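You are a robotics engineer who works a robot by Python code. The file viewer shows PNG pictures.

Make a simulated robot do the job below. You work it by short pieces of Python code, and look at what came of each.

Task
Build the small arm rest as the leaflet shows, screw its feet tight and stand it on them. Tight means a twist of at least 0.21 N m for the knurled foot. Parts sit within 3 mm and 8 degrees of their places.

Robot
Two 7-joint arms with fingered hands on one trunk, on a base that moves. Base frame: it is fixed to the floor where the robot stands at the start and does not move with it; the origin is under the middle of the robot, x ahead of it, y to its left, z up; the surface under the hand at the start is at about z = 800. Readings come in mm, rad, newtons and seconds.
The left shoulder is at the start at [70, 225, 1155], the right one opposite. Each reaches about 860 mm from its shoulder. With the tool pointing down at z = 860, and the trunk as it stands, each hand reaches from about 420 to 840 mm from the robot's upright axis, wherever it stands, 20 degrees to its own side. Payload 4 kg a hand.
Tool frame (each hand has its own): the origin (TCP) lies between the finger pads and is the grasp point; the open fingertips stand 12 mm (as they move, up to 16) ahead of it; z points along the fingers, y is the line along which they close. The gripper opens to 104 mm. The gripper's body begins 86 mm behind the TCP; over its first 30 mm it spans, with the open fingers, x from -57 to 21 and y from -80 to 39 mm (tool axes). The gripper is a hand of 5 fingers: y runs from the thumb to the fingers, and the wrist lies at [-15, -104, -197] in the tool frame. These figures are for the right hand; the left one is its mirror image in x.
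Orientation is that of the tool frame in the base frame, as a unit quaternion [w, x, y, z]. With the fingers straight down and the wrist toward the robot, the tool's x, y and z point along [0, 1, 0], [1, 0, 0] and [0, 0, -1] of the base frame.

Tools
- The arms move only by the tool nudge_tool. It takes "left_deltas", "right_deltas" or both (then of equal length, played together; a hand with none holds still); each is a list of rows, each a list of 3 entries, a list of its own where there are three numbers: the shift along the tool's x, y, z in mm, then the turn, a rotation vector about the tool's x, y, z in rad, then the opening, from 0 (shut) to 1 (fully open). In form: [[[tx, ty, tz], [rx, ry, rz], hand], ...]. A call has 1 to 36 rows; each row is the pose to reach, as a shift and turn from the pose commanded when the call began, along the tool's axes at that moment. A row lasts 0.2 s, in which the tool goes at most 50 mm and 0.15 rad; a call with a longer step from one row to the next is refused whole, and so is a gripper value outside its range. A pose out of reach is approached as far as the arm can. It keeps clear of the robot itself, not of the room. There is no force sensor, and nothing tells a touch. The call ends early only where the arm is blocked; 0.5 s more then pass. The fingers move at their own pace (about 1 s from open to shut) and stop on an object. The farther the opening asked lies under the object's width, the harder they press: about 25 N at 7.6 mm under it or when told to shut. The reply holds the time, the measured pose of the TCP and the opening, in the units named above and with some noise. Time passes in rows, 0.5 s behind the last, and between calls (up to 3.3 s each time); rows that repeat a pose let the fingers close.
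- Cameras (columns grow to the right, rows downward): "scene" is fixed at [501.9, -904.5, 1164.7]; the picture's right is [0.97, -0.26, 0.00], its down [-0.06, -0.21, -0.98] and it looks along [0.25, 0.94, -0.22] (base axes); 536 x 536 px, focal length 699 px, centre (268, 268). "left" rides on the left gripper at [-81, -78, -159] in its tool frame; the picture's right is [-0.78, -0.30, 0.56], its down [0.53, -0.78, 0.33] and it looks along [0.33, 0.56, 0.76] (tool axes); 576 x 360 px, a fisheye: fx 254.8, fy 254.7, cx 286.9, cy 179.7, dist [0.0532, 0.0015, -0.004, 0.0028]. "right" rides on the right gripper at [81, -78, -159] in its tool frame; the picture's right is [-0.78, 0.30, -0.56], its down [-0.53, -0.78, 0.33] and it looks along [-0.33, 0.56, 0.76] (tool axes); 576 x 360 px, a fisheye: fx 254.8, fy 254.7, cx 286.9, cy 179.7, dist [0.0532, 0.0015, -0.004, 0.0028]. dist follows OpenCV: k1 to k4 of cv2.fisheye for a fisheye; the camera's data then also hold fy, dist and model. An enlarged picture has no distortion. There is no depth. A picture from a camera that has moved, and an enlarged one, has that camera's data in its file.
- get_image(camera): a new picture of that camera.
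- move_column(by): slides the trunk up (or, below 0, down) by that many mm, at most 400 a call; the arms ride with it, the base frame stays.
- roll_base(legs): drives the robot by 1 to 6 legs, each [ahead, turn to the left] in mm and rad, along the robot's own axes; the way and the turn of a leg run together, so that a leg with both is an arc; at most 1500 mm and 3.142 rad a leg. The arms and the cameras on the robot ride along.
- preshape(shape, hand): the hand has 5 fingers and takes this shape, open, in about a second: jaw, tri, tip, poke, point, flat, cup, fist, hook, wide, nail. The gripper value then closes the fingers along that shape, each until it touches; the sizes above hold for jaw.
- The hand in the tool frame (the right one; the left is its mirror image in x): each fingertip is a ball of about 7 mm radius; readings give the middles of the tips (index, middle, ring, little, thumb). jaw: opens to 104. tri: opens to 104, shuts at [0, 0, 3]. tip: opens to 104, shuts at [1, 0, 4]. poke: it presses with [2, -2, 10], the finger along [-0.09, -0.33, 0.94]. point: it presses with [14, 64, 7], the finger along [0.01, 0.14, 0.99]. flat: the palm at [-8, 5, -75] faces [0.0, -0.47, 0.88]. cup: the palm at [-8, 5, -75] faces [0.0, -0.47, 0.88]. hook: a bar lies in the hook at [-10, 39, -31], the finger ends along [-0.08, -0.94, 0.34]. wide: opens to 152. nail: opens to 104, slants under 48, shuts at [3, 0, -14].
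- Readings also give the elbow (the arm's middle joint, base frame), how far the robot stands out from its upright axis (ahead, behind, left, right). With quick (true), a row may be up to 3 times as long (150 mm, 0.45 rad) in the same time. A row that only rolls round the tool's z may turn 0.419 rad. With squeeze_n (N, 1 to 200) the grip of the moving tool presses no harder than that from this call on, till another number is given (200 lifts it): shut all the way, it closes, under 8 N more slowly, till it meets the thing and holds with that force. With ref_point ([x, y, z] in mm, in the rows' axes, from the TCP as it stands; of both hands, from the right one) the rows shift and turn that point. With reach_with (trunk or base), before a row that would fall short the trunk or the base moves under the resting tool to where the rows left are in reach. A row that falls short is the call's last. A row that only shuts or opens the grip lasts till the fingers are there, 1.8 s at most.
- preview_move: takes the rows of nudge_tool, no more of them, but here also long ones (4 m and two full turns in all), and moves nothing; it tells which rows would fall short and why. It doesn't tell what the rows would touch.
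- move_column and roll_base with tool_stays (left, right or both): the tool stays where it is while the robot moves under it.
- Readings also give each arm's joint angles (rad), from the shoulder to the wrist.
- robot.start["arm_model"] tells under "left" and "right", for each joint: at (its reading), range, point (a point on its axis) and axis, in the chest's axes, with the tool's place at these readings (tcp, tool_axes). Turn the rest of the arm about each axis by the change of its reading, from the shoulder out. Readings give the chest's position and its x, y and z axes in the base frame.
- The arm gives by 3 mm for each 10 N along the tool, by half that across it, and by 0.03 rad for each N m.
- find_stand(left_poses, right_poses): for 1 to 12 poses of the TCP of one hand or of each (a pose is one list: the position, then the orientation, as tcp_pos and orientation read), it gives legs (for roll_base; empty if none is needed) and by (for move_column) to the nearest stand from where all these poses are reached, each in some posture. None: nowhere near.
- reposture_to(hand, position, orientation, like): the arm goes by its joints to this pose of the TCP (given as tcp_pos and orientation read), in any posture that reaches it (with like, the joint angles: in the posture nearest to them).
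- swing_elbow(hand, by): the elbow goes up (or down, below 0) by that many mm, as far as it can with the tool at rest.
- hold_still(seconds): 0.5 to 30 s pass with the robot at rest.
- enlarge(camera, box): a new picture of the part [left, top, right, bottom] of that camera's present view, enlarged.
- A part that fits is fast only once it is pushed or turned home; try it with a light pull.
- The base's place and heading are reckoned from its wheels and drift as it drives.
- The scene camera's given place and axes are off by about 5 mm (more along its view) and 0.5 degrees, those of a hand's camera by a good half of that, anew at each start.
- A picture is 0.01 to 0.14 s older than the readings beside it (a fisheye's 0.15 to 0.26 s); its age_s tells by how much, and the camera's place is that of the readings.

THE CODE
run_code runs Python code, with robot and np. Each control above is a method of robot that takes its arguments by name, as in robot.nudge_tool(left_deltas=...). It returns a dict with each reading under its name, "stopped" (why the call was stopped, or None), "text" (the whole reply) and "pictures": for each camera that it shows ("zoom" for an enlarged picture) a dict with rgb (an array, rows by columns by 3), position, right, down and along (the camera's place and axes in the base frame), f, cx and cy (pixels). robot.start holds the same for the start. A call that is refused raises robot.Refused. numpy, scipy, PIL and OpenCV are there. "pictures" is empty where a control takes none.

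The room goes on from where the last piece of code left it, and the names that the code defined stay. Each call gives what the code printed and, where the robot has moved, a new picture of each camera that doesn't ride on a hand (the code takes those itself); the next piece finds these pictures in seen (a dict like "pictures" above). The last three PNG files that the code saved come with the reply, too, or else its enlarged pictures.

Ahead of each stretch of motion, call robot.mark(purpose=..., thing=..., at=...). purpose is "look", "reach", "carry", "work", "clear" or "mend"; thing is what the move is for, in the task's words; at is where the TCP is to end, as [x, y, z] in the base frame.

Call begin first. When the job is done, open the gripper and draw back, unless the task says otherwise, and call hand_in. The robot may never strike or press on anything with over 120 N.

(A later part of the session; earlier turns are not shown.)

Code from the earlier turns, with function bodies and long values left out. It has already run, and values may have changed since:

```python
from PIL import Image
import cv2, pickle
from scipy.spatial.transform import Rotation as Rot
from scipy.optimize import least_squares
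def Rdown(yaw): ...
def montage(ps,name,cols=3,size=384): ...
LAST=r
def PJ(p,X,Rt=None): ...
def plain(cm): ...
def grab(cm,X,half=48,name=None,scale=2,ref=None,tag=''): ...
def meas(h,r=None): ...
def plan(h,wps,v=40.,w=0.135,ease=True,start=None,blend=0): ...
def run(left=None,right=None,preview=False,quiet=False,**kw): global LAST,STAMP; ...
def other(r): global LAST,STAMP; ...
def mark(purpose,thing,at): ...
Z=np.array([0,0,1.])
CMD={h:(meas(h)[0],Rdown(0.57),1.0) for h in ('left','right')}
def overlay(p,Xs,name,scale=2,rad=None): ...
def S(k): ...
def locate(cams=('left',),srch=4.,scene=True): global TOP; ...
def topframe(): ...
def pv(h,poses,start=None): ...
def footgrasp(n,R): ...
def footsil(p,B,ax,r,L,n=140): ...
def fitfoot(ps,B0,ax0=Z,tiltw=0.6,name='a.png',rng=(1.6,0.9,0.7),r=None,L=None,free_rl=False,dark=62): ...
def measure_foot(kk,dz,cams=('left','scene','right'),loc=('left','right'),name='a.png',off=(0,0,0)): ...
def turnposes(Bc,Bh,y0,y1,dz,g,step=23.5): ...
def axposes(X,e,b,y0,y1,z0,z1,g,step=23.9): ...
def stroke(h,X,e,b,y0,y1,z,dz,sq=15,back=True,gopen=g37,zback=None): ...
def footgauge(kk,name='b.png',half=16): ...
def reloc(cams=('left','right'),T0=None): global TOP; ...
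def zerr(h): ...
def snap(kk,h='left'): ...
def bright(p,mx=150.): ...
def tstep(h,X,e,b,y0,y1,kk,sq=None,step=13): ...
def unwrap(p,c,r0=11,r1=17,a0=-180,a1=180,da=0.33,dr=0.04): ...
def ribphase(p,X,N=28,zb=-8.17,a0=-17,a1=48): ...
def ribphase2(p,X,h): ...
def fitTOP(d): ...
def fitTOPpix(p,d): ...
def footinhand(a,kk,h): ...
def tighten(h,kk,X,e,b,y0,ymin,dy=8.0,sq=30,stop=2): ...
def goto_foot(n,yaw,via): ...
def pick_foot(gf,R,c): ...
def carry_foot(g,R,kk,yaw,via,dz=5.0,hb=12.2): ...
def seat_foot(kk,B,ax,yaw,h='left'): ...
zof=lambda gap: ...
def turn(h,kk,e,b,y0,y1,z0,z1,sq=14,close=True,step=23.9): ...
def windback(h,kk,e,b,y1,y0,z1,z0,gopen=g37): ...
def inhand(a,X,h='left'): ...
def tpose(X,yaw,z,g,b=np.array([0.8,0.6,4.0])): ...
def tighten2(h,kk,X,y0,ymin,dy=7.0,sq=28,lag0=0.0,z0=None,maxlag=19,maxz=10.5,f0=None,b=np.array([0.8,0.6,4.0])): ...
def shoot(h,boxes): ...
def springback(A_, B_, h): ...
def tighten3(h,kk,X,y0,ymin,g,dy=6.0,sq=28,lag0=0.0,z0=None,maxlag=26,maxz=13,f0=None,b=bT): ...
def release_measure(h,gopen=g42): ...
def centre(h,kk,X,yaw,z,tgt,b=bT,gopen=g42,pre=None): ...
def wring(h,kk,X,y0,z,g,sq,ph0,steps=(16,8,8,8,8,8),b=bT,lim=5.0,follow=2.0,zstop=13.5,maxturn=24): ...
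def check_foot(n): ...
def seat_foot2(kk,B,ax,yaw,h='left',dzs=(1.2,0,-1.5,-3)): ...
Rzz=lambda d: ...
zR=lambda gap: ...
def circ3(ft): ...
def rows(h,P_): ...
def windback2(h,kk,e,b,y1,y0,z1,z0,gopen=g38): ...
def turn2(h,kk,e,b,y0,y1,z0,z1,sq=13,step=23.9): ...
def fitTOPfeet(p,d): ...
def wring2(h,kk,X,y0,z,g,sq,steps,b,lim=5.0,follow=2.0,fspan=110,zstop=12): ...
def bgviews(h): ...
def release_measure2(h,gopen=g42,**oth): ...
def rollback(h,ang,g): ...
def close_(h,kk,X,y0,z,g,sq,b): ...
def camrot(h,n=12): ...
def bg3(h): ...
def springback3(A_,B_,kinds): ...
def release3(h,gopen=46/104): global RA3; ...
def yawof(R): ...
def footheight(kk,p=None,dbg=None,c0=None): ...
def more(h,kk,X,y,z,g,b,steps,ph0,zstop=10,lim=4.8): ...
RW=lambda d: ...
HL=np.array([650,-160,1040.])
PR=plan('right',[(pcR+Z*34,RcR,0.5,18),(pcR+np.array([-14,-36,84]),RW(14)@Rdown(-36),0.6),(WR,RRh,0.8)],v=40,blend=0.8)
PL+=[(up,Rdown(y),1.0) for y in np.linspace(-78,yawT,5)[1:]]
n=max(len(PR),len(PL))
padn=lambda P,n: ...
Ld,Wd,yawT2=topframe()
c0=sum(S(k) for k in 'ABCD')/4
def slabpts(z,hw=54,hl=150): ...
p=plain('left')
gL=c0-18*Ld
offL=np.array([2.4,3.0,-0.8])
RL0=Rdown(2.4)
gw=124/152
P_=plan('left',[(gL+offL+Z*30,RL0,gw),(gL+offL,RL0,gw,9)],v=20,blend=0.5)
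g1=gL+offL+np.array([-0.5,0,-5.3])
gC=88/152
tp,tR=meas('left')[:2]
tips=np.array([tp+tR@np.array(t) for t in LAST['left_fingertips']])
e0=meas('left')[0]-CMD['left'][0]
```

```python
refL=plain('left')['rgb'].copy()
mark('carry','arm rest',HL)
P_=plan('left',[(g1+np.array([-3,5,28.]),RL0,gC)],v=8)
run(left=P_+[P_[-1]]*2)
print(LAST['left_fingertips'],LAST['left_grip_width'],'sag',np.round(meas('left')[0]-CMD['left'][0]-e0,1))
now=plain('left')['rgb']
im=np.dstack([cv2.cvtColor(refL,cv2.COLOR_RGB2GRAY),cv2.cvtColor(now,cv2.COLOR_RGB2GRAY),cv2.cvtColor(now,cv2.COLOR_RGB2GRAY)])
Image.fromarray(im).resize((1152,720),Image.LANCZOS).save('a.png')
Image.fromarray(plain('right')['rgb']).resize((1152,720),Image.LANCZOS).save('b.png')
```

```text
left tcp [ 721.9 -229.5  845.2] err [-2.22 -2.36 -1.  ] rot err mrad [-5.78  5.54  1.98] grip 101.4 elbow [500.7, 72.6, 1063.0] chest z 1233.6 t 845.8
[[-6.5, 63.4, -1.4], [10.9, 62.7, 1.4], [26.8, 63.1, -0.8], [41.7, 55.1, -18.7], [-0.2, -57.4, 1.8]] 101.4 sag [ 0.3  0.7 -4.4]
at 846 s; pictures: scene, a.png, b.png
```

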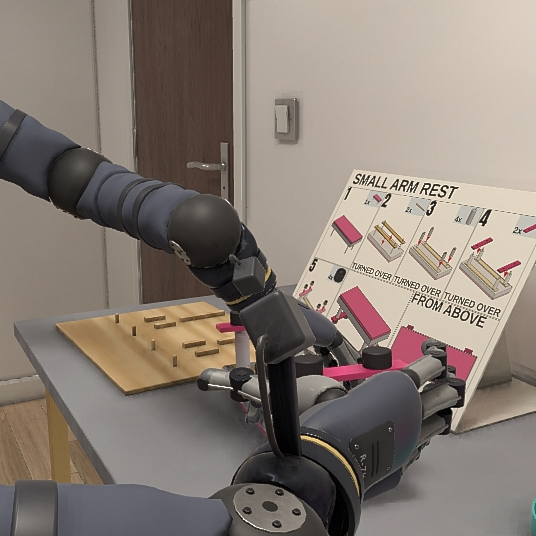

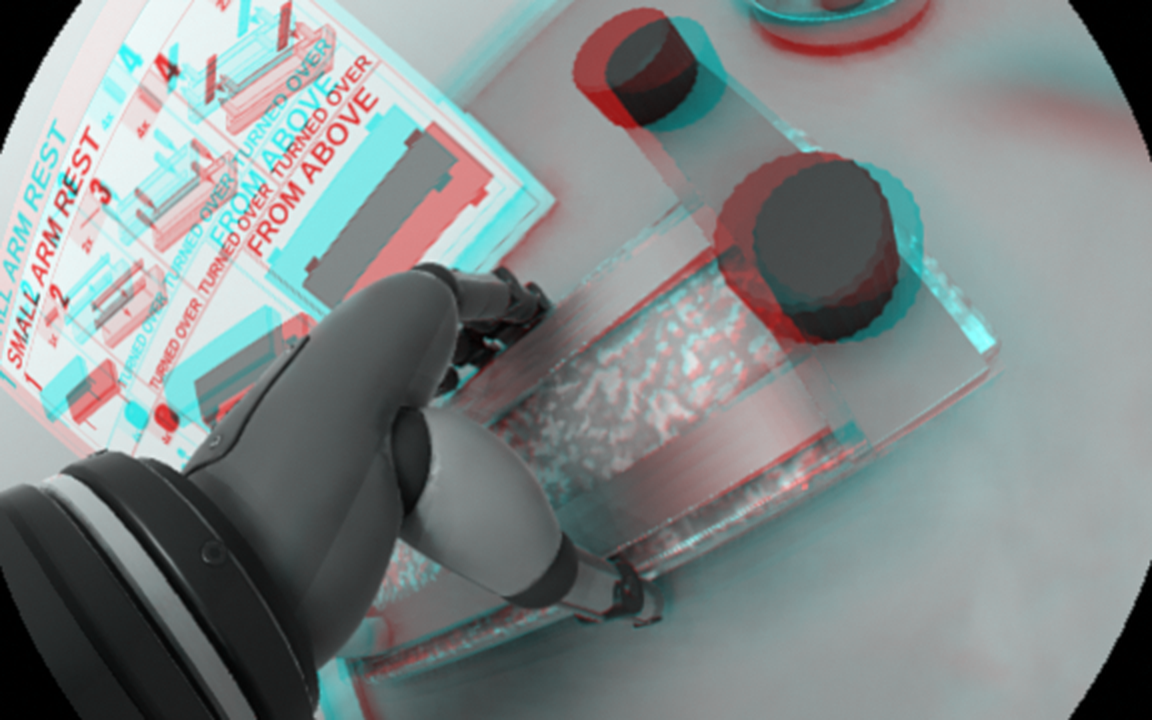

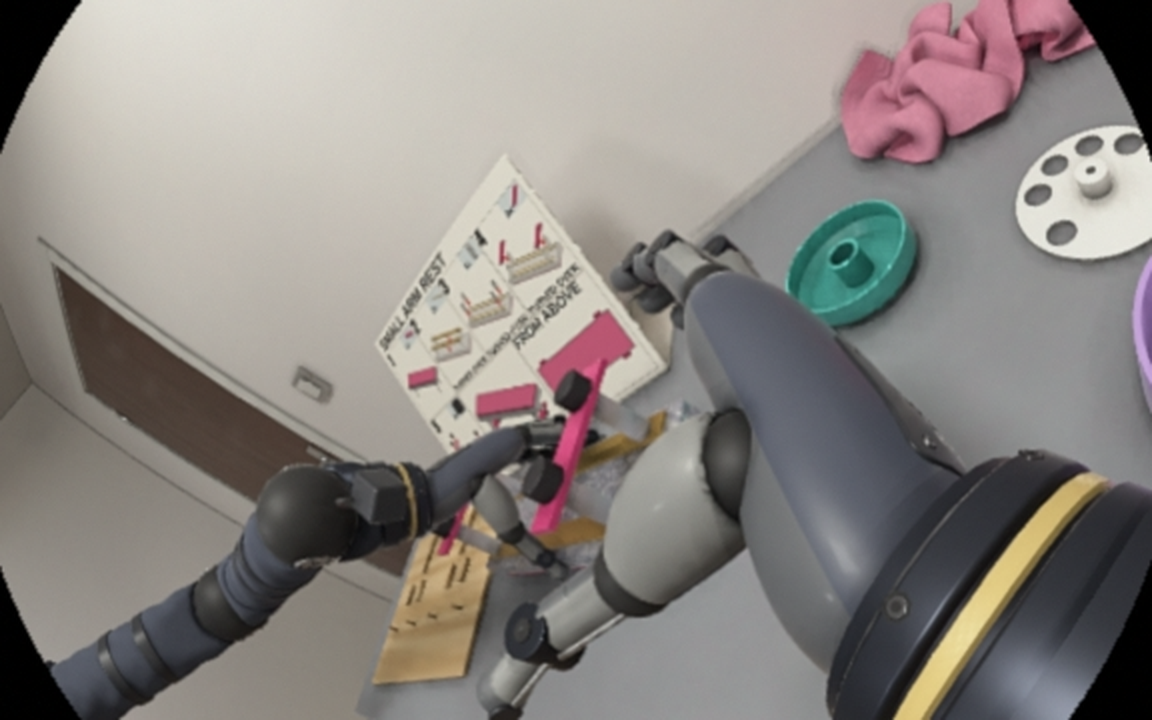

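```python
# object model in its own frame (w across, l along toward A-B, n toward the feet; origin: slab centre, mid-height of its side)
def rect(hw,l0,l1,n): return [(-hw,l0,n),(hw,l0,n),(hw,l1,n),(-hw,l1,n)]
def loop(P,step=4):
    out=[]
    for a,b in zip(P,P[1:]+P[:1]):
        a=np.array(a,float); b=np.array(b,float); k=max(2,int(np.linalg.norm(b-a)/step)); out+=[a+(b-a)*i/k for i in range(k)]
    return out
MOD=[]
for s_ in (-1,1):
    MOD+=loop(rect(64.3,s_*114.7-12.7,s_*114.7+12.7,71))
    for w_ in (-34.9,34.9): MOD+=[(w_+13.3*np.cos(t),s_*114.7+13.3*np.sin(t),86.6) for t in np.linspace(0,2*np.pi,20,endpoint=False)]
MOD+=loop(rect(54,-150,150,9),8)+loop(rect(54,-150,150,-10),8); MOD=np.array(MOD)
def drawobj(p,po,Ro,name,k=2):
    im=cv2.resize(p['rgb'],None,fx=k,fy=k,interpolation=cv2.INTER_CUBIC)
    for u,v in PJ(p,po+MOD@Ro.T)*k:
        if abs(u)<5000 and abs(v)<5000: cv2.circle(im,(int(u*8),int(v*8)),9,(0,255,0),-1,cv2.LINE_AA,3)
    Image.fromarray(im).save(name)
# pose when gripped on the table
tg=np.array([724.6,-235.2,821.6]); Ro0=np.c_[Wd,Ld,Z]; po0=c0*[1,1,0]+Z*821.3+Wd*2.0
Rg=Rot.from_rotvec(np.array([-4.45,9.81,-2.29])*1e-3).as_matrix()@RL0
INH=(Rg.T@(po0-tg),Rg.T@Ro0)
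def objpose(h,I): tp,tR=meas(h)[:2]; return tp+tR@I[0],tR@I[1]
def pitched(I,deg,piv=(3,0,0.5),d=(0,0,0)):
    Rp=Rot.from_euler('y',deg,degrees=True).as_matrix(); piv=np.array(piv,float); return piv+Rp@(I[0]-piv)+np.array(d),Rp@I[1]
p=plain('left'); 
def blobc(rgb,uv):
    g=cv2.GaussianBlur(rgb.astype(np.float32).max(2),(0,0),0.8); m=(g<100).astype(np.uint8); n,lab=cv2.connectedComponents(m); k=lab[int(uv[1]),int(uv[0])]; yy,xx=np.nonzero(lab==k); return np.array([xx.mean(),yy.mean(),np.sqrt(len(xx)/np.pi)])
print(blobc(refL,(420,125)),blobc(p['rgb'],(402,122)),blobc(refL,(333,38)),blobc(p['rgb'],(318,34)))
for d in (0,-3,-6,3,6):
    po,Ro=objpose('left',pitched(INH,d)); print(d,[np.round(PJ(p,po+Ro@np.array([w_,-114.7,79])),1) for w_ in (-34.9,34.9)])
```

```text
[420.52 124.74  43.87] [403.76 123.62  46.63] [333.14  36.97  28.41] [317.54  33.88  29.13]
0 [array([415.7, 128.2]), array([331.9,  39.3])]
-3 [array([403. , 127.6]), array([320.6,  37.3])]
-6 [array([388.5, 127.9]), array([308.7,  36.1])]
3 [array([426.6, 129.5]), array([342.4,  41.9])]
6 [array([435.8, 131.4]), array([352.,  45.])]
at 846 s; pictures: none, as the robot has not moved
```

```python
INH1=pitched(INH,-4)
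pc,Rc,_=CMD['left']; N=18; P_=[]
sm=lambda s:s*s*(3-2*s)
for i in range(1,N+1):
    s=i/N; f=sm(s); th=-86*sm(np.clip((s-0.08)/0.92,0,1)); fz=sm(min(1,s*1.25))*0.75+0.25*f
    p_=pc+(HL-pc)*np.array([f,f,fz]); R_=RW(th)@RL0; P_.append((p_,R_,gC))
    pts=p_+R_@INH1[0]+MOD@(R_@INH1[1]).T
    print(i,round(th),np.round(p_),'low %.0f'%(pts[:,2].min()-10),'y',np.round([pts[:,1].min(),pts[:,1].max()]))
r=robot.preview_move(left_deltas=rows('left',P_)); print(r['text'].split('\n')[0][:300])
```

```text
1 0 [ 723. -227.  849.] low 817 y [-361.  -56.]
2 0 [ 722. -225.  855.] low 823 y [-359.  -54.]
3 -2 [ 719. -222.  866.] low 828 y [-357.  -52.]
4 -6 [ 715. -219.  880.] low 832 y [-353.  -49.]
5 -10 [ 710. -214.  896.] low 835 y [-347.  -47.]
6 -16 [ 705. -210.  913.] low 837 y [-340.  -41.]
7 -23 [ 699. -205.  932.] low 838 y [-330.  -34.]
8 -30 [ 693. -199.  951.] low 839 y [-317.  -28.]
9 -37 [ 687. -194.  970.] low 841 y [-302.  -25.]
10 -45 [ 681. -188.  987.] low 844 y [-285.  -25.]
11 -53 [ 675. -183. 1003.] low 847 y [-266.  -28.]
12 -60 [ 669. -177. 1017.] low 851 y [-247.  -34.]
13 -67 [ 664. -173. 1027.] low 855 y [-228.  -42.]
14 -73 [ 659. -168. 1034.] low 857 y [-210.  -50.]
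15 -79 [ 655. -165. 1036.] low 858 y [-195.  -58.]
16 -83 [ 653. -162. 1038.] low 860 y [-183.  -65.]
17 -85 [ 651. -161. 1040.] low 861 y [-176.  -69.]
18 -86 [ 650. -160. 1040.] low 862 y [-173.  -71.]
every row is in reach
at 846 s; pictures: scene
```

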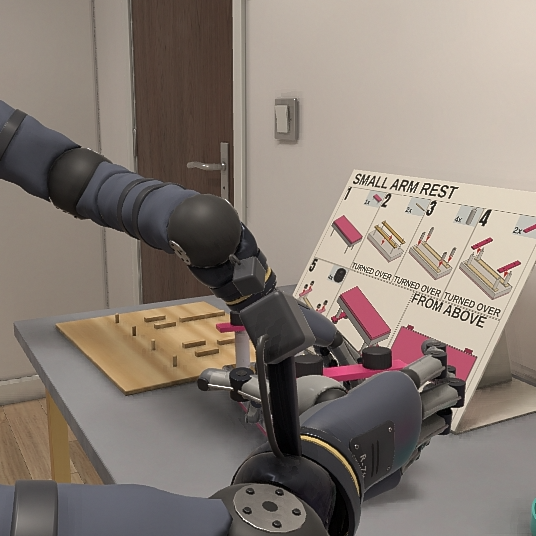

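```python
HL=np.array([650,-160,1030.]); P_=[]
for i in range(1,N+1):
    s=i/N; f=sm(s); th=-86*sm(np.clip((s-0.08)/0.92,0,1)); fz=sm(min(1,s*1.35))*0.8+0.2*f
    P_.append((pc+(HL-pc)*np.array([f,f,fz]),RW(th)@RL0,gC))
print(min((p_+R_@INH1[0]+MOD@(R_@INH1[1]).T)[:,2].min()-10 for p_,R_,g in P_[3:]))
run(left=P_+[P_[-1]]*2)
print(LAST['left_fingertips'],LAST['left_grip_width'],LAST['time_s'])
po,Ro=objpose('left',INH1); print(po,np.round(Ro,3))
p=plain('left'); print(blobc(p['rgb'],(402,122)),blobc(p['rgb'],(318,34)))
drawobj(p,po,Ro,'a.png'); drawobj(plain('right'),po,Ro,'b.png'); drawobj(grab('scene',po,170),po,Ro,'c.png')
```

```text
834.99468960749
left tcp [ 648.6 -161.6 1030.2] err [-1.4 -1.6  0.2] rot err mrad [-3.72 -0.96  5.36] grip 101.7 elbow [333.6, 265.9, 1000.0] chest z 1233.8 t 850.5
[[-5.1, 63.3, 0.2], [12.3, 62.2, 2.7], [27.8, 61.2, -1.5], [41.7, 55.1, -18.7], [1.6, -59.1, 0.1]] 101.7 850.5
[ 651.19 -161.54 1012.13] [[ 1.   -0.   -0.06]
 [ 0.06  0.    1.  ]
 [-0.   -1.    0.  ]]
[258.04 215.44 114.42] [325.5   42.91  30.56]
at 851 s; pictures: scene, a.png, b.png, c.png
```

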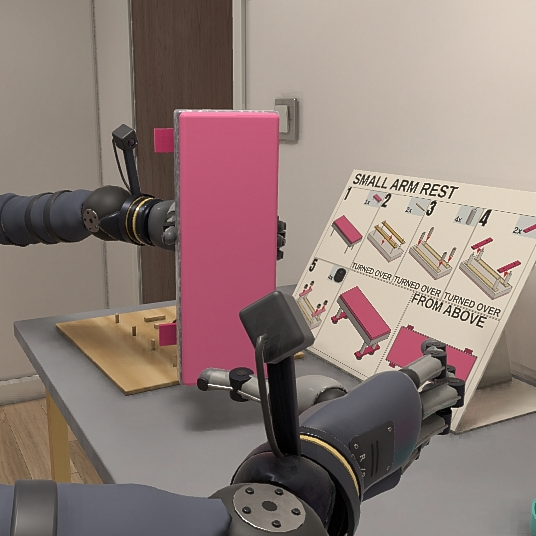

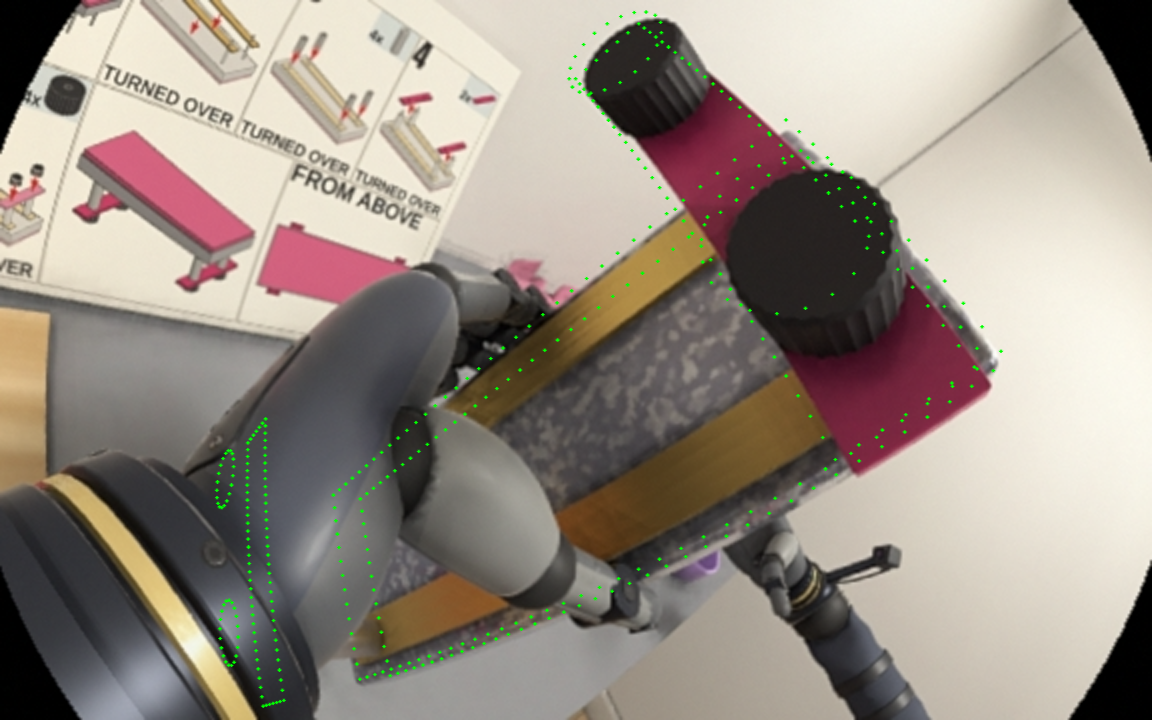

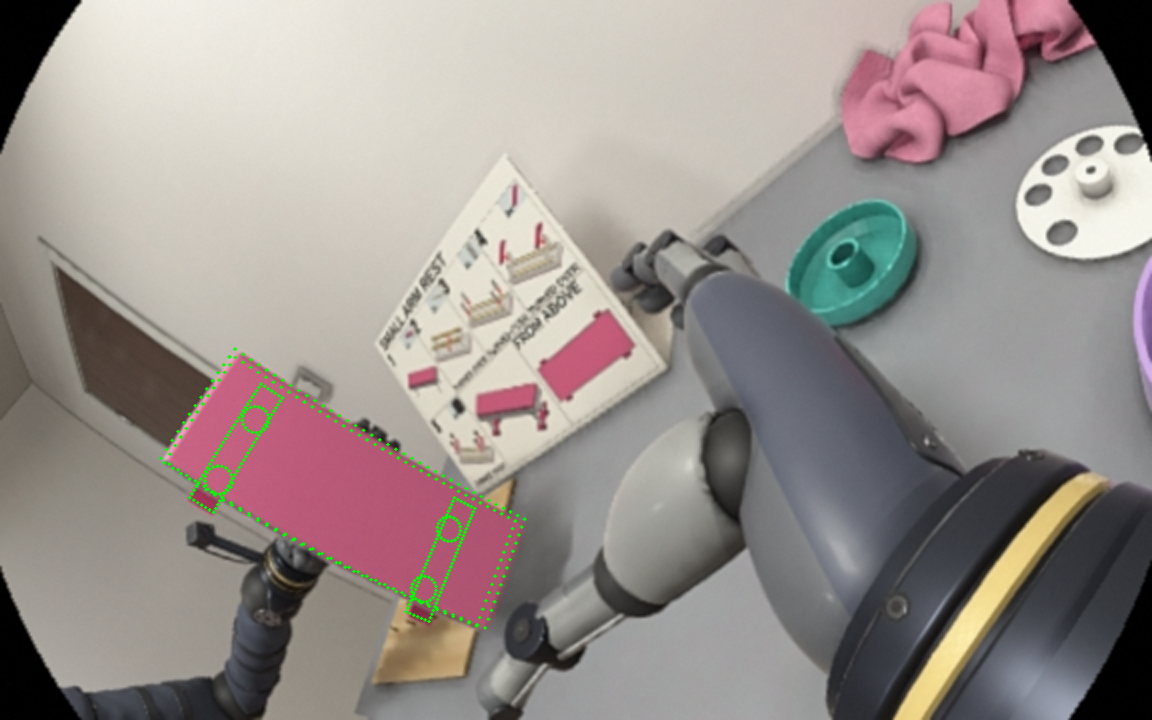

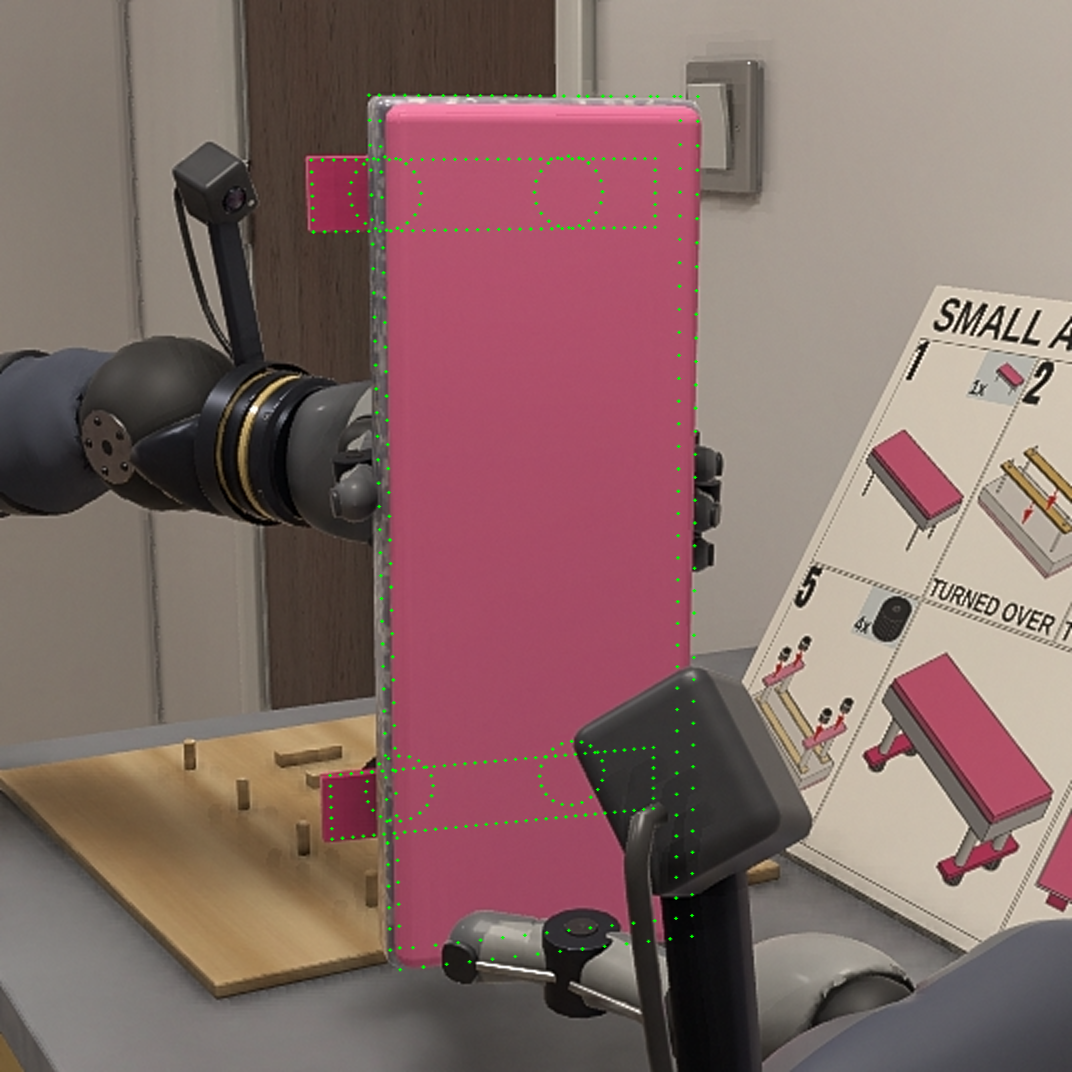

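```python
pL=plain('left'); pSn=grab('scene',po,170); pR=plain('right')
obs=[(pL,(-64.3,-102,71),(858,472),1),(pL,(-64.3,-127.4,71),(989,387),1),(pL,(-34.9,-114.7,86.6),(810,247),0.6),(pL,(34.9,-114.7,86.6),(632,68),0.6),
     (pSn,(-64.3,-127.4,71),(306,156),1),(pSn,(-64.3,-102,71),(306,232),1),(pSn,(-64.3,102,71),(322,775),1),(pSn,(-64.3,127.4,71),(324,841),1)]
def res(x):
    R_=Rot.from_rotvec(x[3:6]*1e-3).as_matrix()@Ro; o=[]
    for p,m,uv,w in obs:
        X_=po+x[:3]+R_@np.array(m,float); sc=p['f']/np.linalg.norm(X_-p['position']); d=(PJ(p,X_)-np.array(uv)/2)/sc
        if p is pL: d=d+x[6:8]
        o+=list(w*d)
    # slab silhouette in the scene picture
    for m,u in (((-54,-130,9),370),((-54,130,9),385),((54,-130,-10),700),((54,30,-10),692)):
        X_=po+x[:3]+R_@np.array(m,float); o.append((PJ(pSn,X_)[0]-u/2)/(pSn['f']/np.linalg.norm(X_-pSn['position'])))
    return np.r_[o,x[:3]*np.array([0.3,0.7,0.3]),x[3:6]*0.01,x[6:8]*0.7]
s=least_squares(res,np.zeros(8)); print(np.round(s.x,1),np.round(s.fun,1))
po1=po+s.x[:3]; Ro1=Rot.from_rotvec(s.x[3:6]*1e-3).as_matrix()@Ro; print(po1,np.round(Ro1,3))
RRg=np.c_[-Ro1[:,1],Ro1[:,0],Ro1[:,2]]; print(np.linalg.det(RRg),np.round(RRg,3))
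gR=po1+Ro1@np.array([0,36,-0.5])-RRg@np.array([0,2.0,0]); print(gR)
pv('right',[(gR-RRg[:,2]*60,RRg),(gR,RRg)])
ims=[]
for p in (pL,pSn): drawobj(p,po1,Ro1,'t.png'); ims.append(np.array(Image.open('t.png')))
Image.fromarray(ims[0]).save('a.png'); Image.fromarray(ims[1]).save('b.png')
```

```text
[-0.7 -1.6 -0.8 19.   3.  30.5  0.9 -0.1] [-0.2  0.4 -0.   0.   0.1  0.7 -0.3 -1.3 -0.1  0.8  0.6 -0.5 -0.   0.1 -0.1 -0.9  0.3  0.1 -0.5 -0.2 -0.2 -1.1 -0.2  0.2  0.   0.3  0.6 -0.1]
[ 650.49 -163.1  1011.33] [[ 1.   -0.01 -0.09]
 [ 0.09  0.02  1.  ]
 [-0.   -1.    0.02]]
1.0000000000000002 [[ 0.01  1.   -0.09]
 [-0.02  0.09  1.  ]
 [ 1.   -0.    0.02]]
[ 648.37 -163.08  975.33]
every row is in reach
at 851 s; pictures: scene, t.png, a.png, b.png
```

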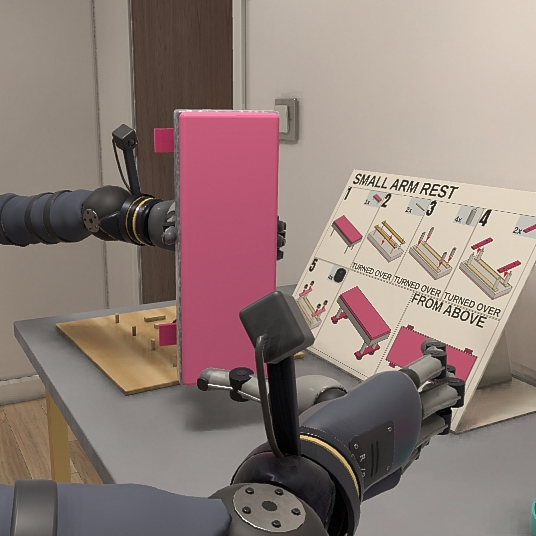

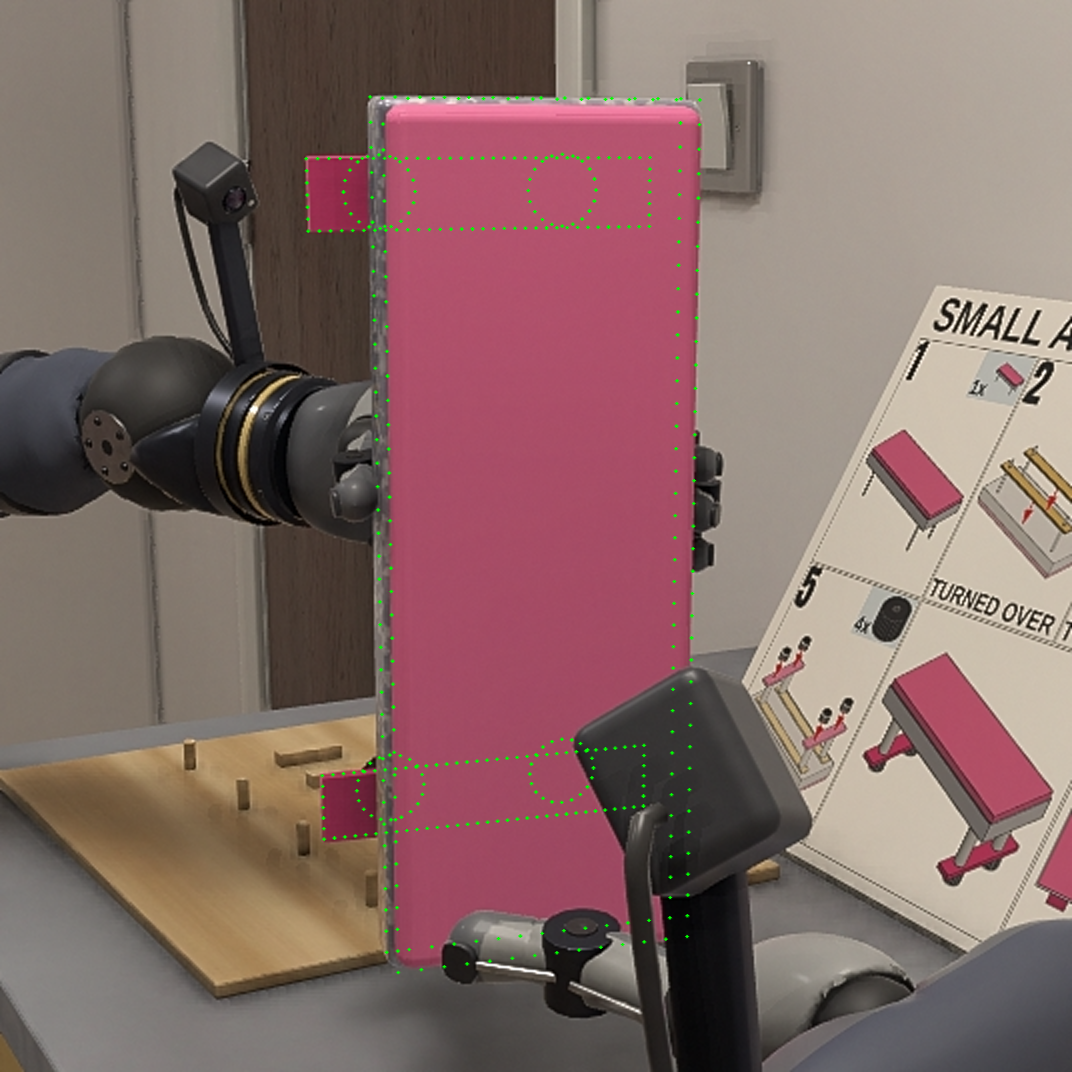

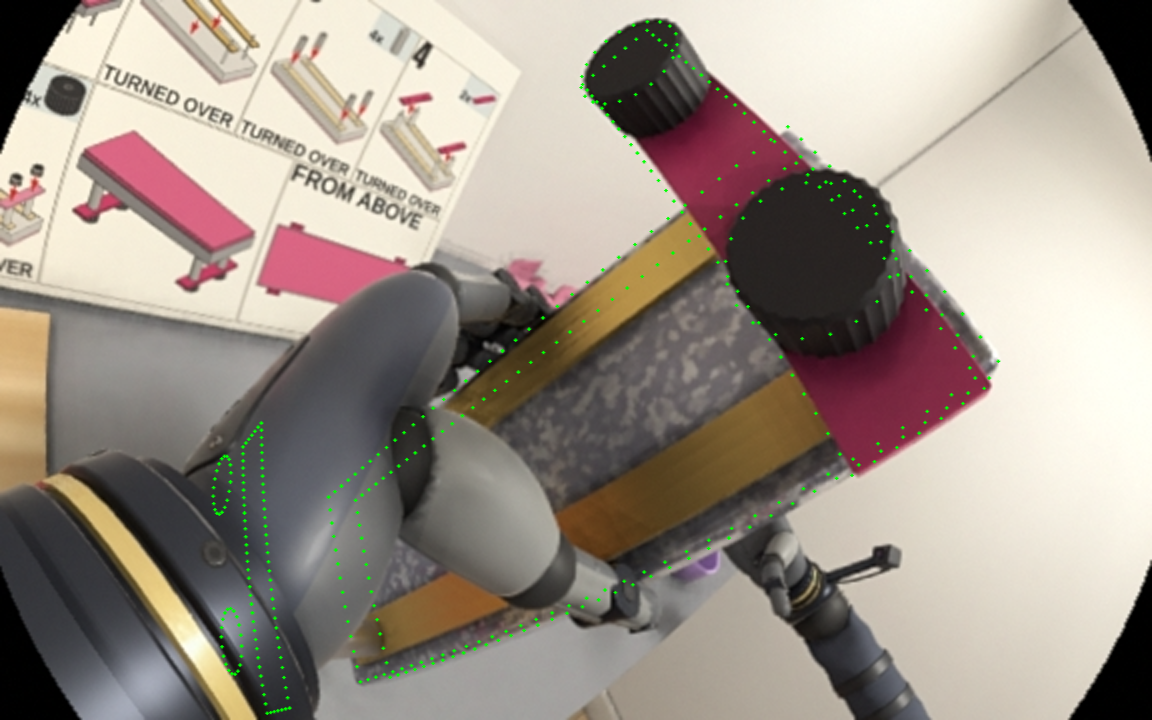

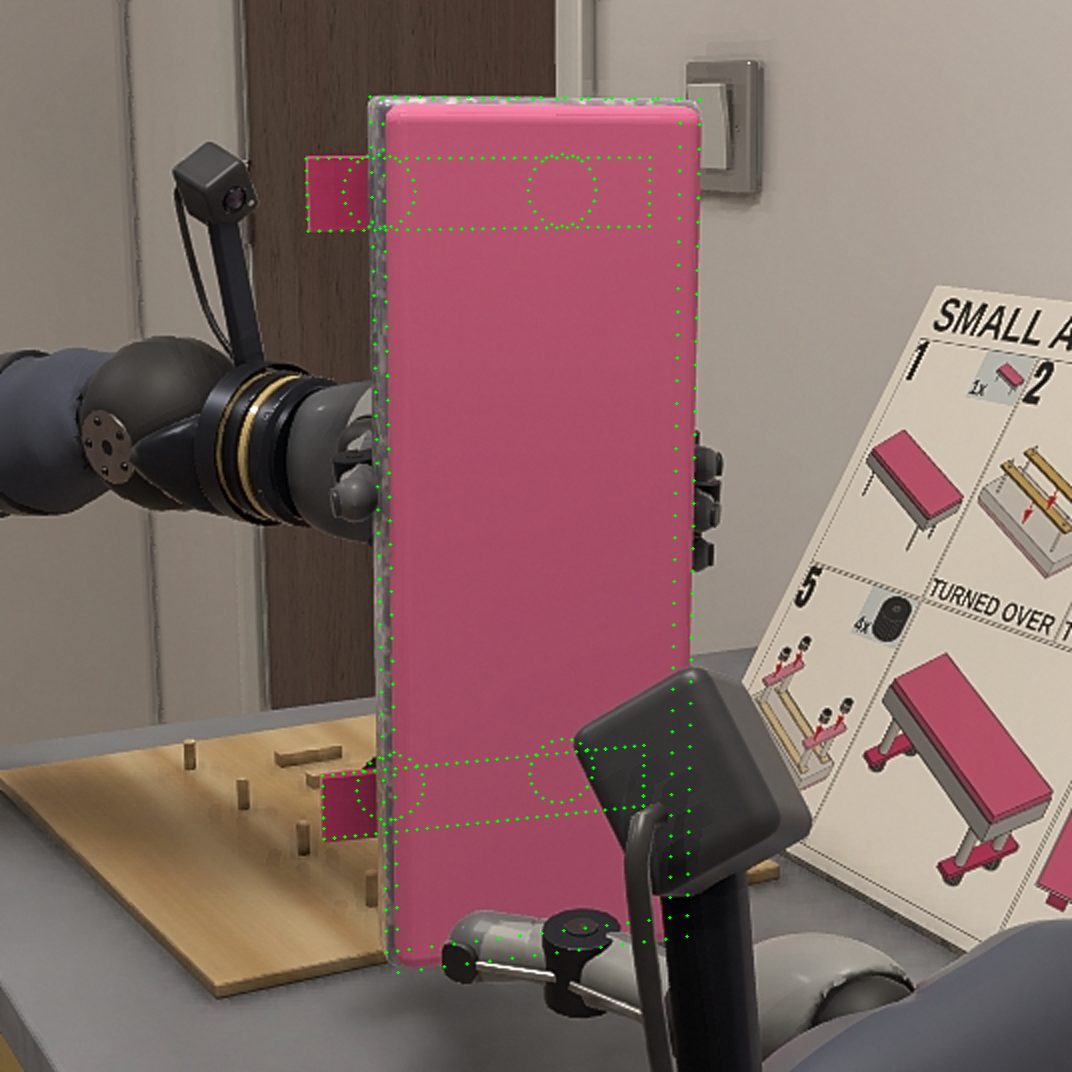

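```python
gRc=gR+RRg[:,2]*2.0+np.array([-0.2,0.9,-1.0]); gw2=130/152
mark('reach','arm rest',gRc)
P_=plan('right',[(gRc-RRg[:,2]*55,RRg,gw2),(gRc,RRg,gw2,10)],v=44,blend=0.6)
run(right=P_+[P_[-1]]*2)
def tipsobj(h,po,Ro):
    tp,tR=meas(h)[:2]; tips=np.array([tp+tR@np.array(t) for t in LAST[h+'_fingertips']]); return np.round((tips-po)@Ro,1)
print(tipsobj('right',po1,Ro1)); print(tipsobj('left',po1,Ro1))
montage([grab('scene',po1+Ro1@[-56,15,0],60)['rgb'],grab('scene',po1+Ro1@[56,15,0],60)['rgb'],grab('right',po1+Ro1@[-56,20,0],60)['rgb'],grab('left',po1+Ro1@[-56,20,0],60)['rgb']],'a.png',2,576)
```

```text
right tcp [ 648.9 -160.4  973.4] err [ 0.91 -0.21 -0.97] rot err mrad [-2.3  -1.07 -1.56] grip 130.2 elbow [311.5, -550.2, 962.9] chest z 1235.3 t 854.3
[[ 70.9  32.   -3. ]
 [ 70.7  48.3  -2. ]
 [ 71.9  65.3  -6.5]
 [ 66.9  81.3 -25.8]
 [-73.2  37.9  -3.4]]
[[ 60.4 -22.6  -1.4]
 [ 60.4  -6.2  -2.8]
 [ 59.2   8.9   1.5]
 [ 54.3  22.2  20.2]
 [-61.7 -16.1   2.8]]
at 854 s; pictures: scene, a.png
```

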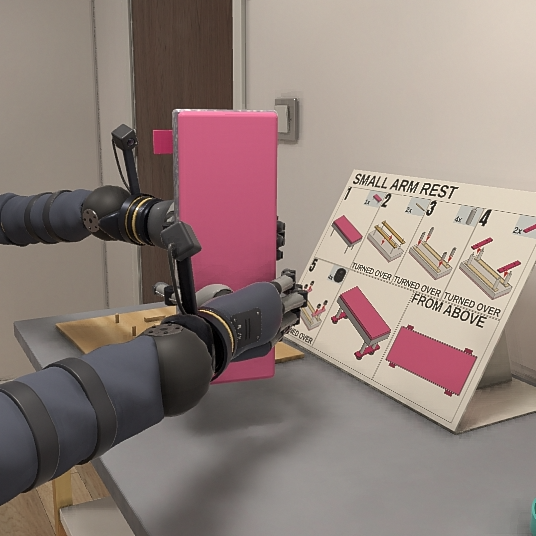

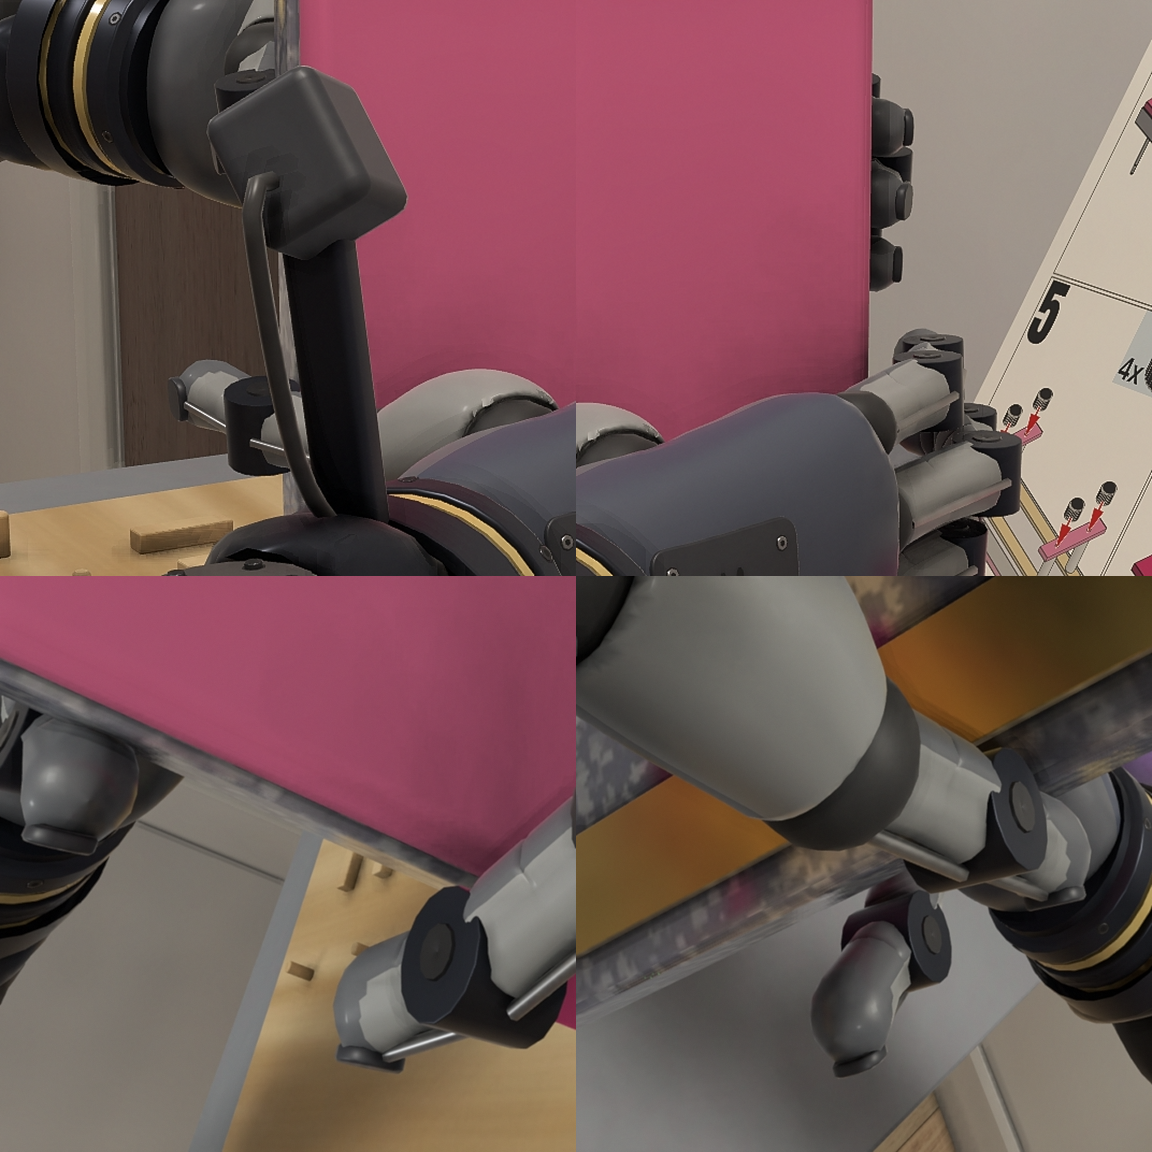

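```python
gR2=gRc-RRg[:,2]*2.5+RRg[:,0]*3.5
run(right=[(gR2,RRg,gw2),(gR2,RRg,gC),(gR2,RRg,gC),(gR2,RRg,gC)],squeeze_n=42)
print(tipsobj('right',po1,Ro1)); print(tipsobj('left',po1,Ro1)); print(LAST['right_fingertips'],LAST['left_grip_width'],np.round(meas('left')[0]-CMD['left'][0],1))
montage([grab('left',po1+Ro1@[-56,20,0],50)['rgb'],grab('scene',po1+Ro1@[56,25,0],50)['rgb'],grab('right',po1+Ro1@[-56,25,0],50)['rgb'],grab('right',po1+Ro1@[56,35,-10],60)['rgb']],'a.png',2,576); print(LAST['time_s'])
```

```text
right tcp [ 649.7 -164.3  976.7] err [ 1.47 -1.55 -1.12] rot err mrad [-4.28 -1.15 -1.47] grip 108.8 elbow [309.3, -551.9, 966.6] chest z 1235.3 t 855.7
[[ 62.9  29.3  -1.7]
 [ 58.8  45.4   1.1]
 [ 56.9  63.5  -2.2]
 [ 54.6  77.4 -19.7]
 [-64.9  33.5  -1.6]]
[[ 59.9 -22.4  -1.3]
 [ 58.6  -6.4  -2.6]
 [ 57.5  10.6   0.6]
 [ 53.6  22.3  20.4]
 [-61.9 -18.    4.2]]
[[5.3, 63.7, 0.2], [-10.8, 59.6, 3.0], [-28.9, 57.7, -0.2], [-42.9, 55.4, -17.6], [1.2, -64.1, 0.1]] 102.2 [-1.8 -1.4  0. ]
855.7
at 856 s; pictures: scene, a.png
```

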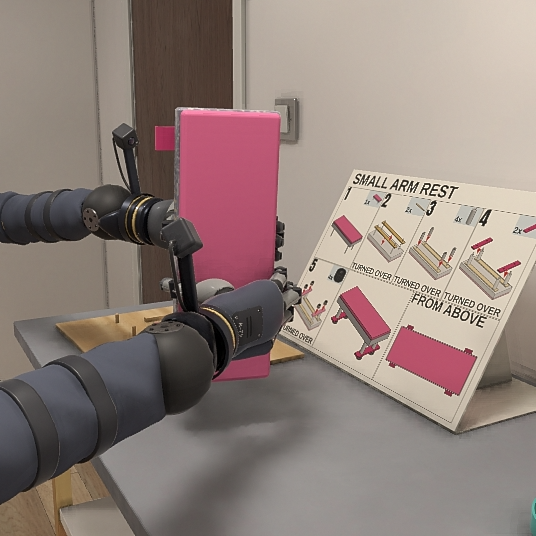

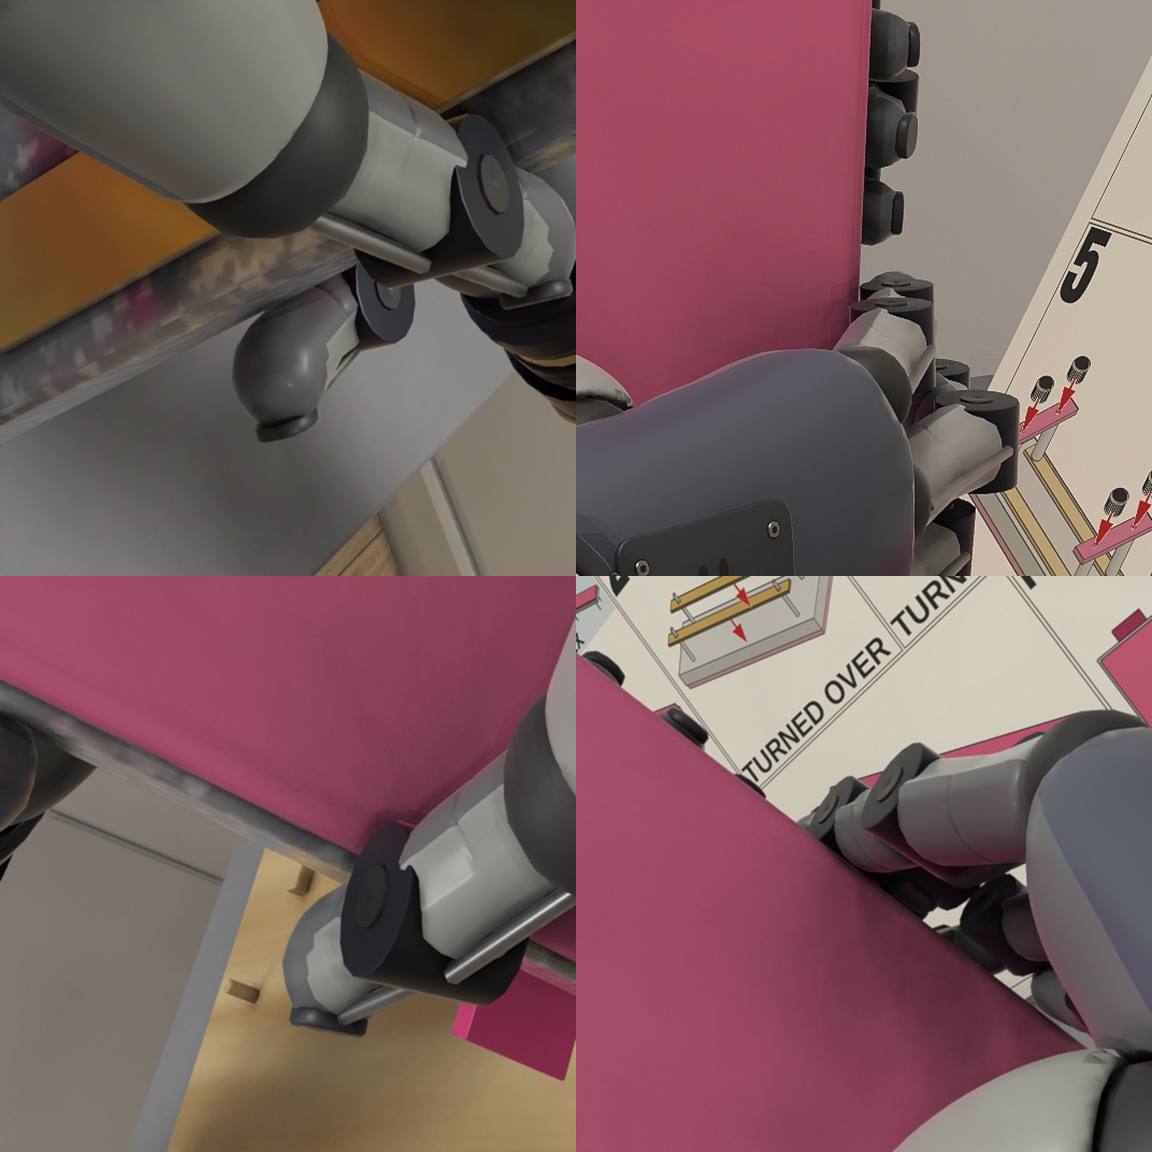

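```python
pL=plain('left'); pSn=grab('scene',po1,170); pR=plain('right')
drawobj(pL,po1,Ro1,'a.png'); drawobj(pSn,po1,Ro1,'b.png'); drawobj(pR,po1,Ro1,'c.png')
```

```text
at 856 s; pictures: a.png, b.png, c.png
```

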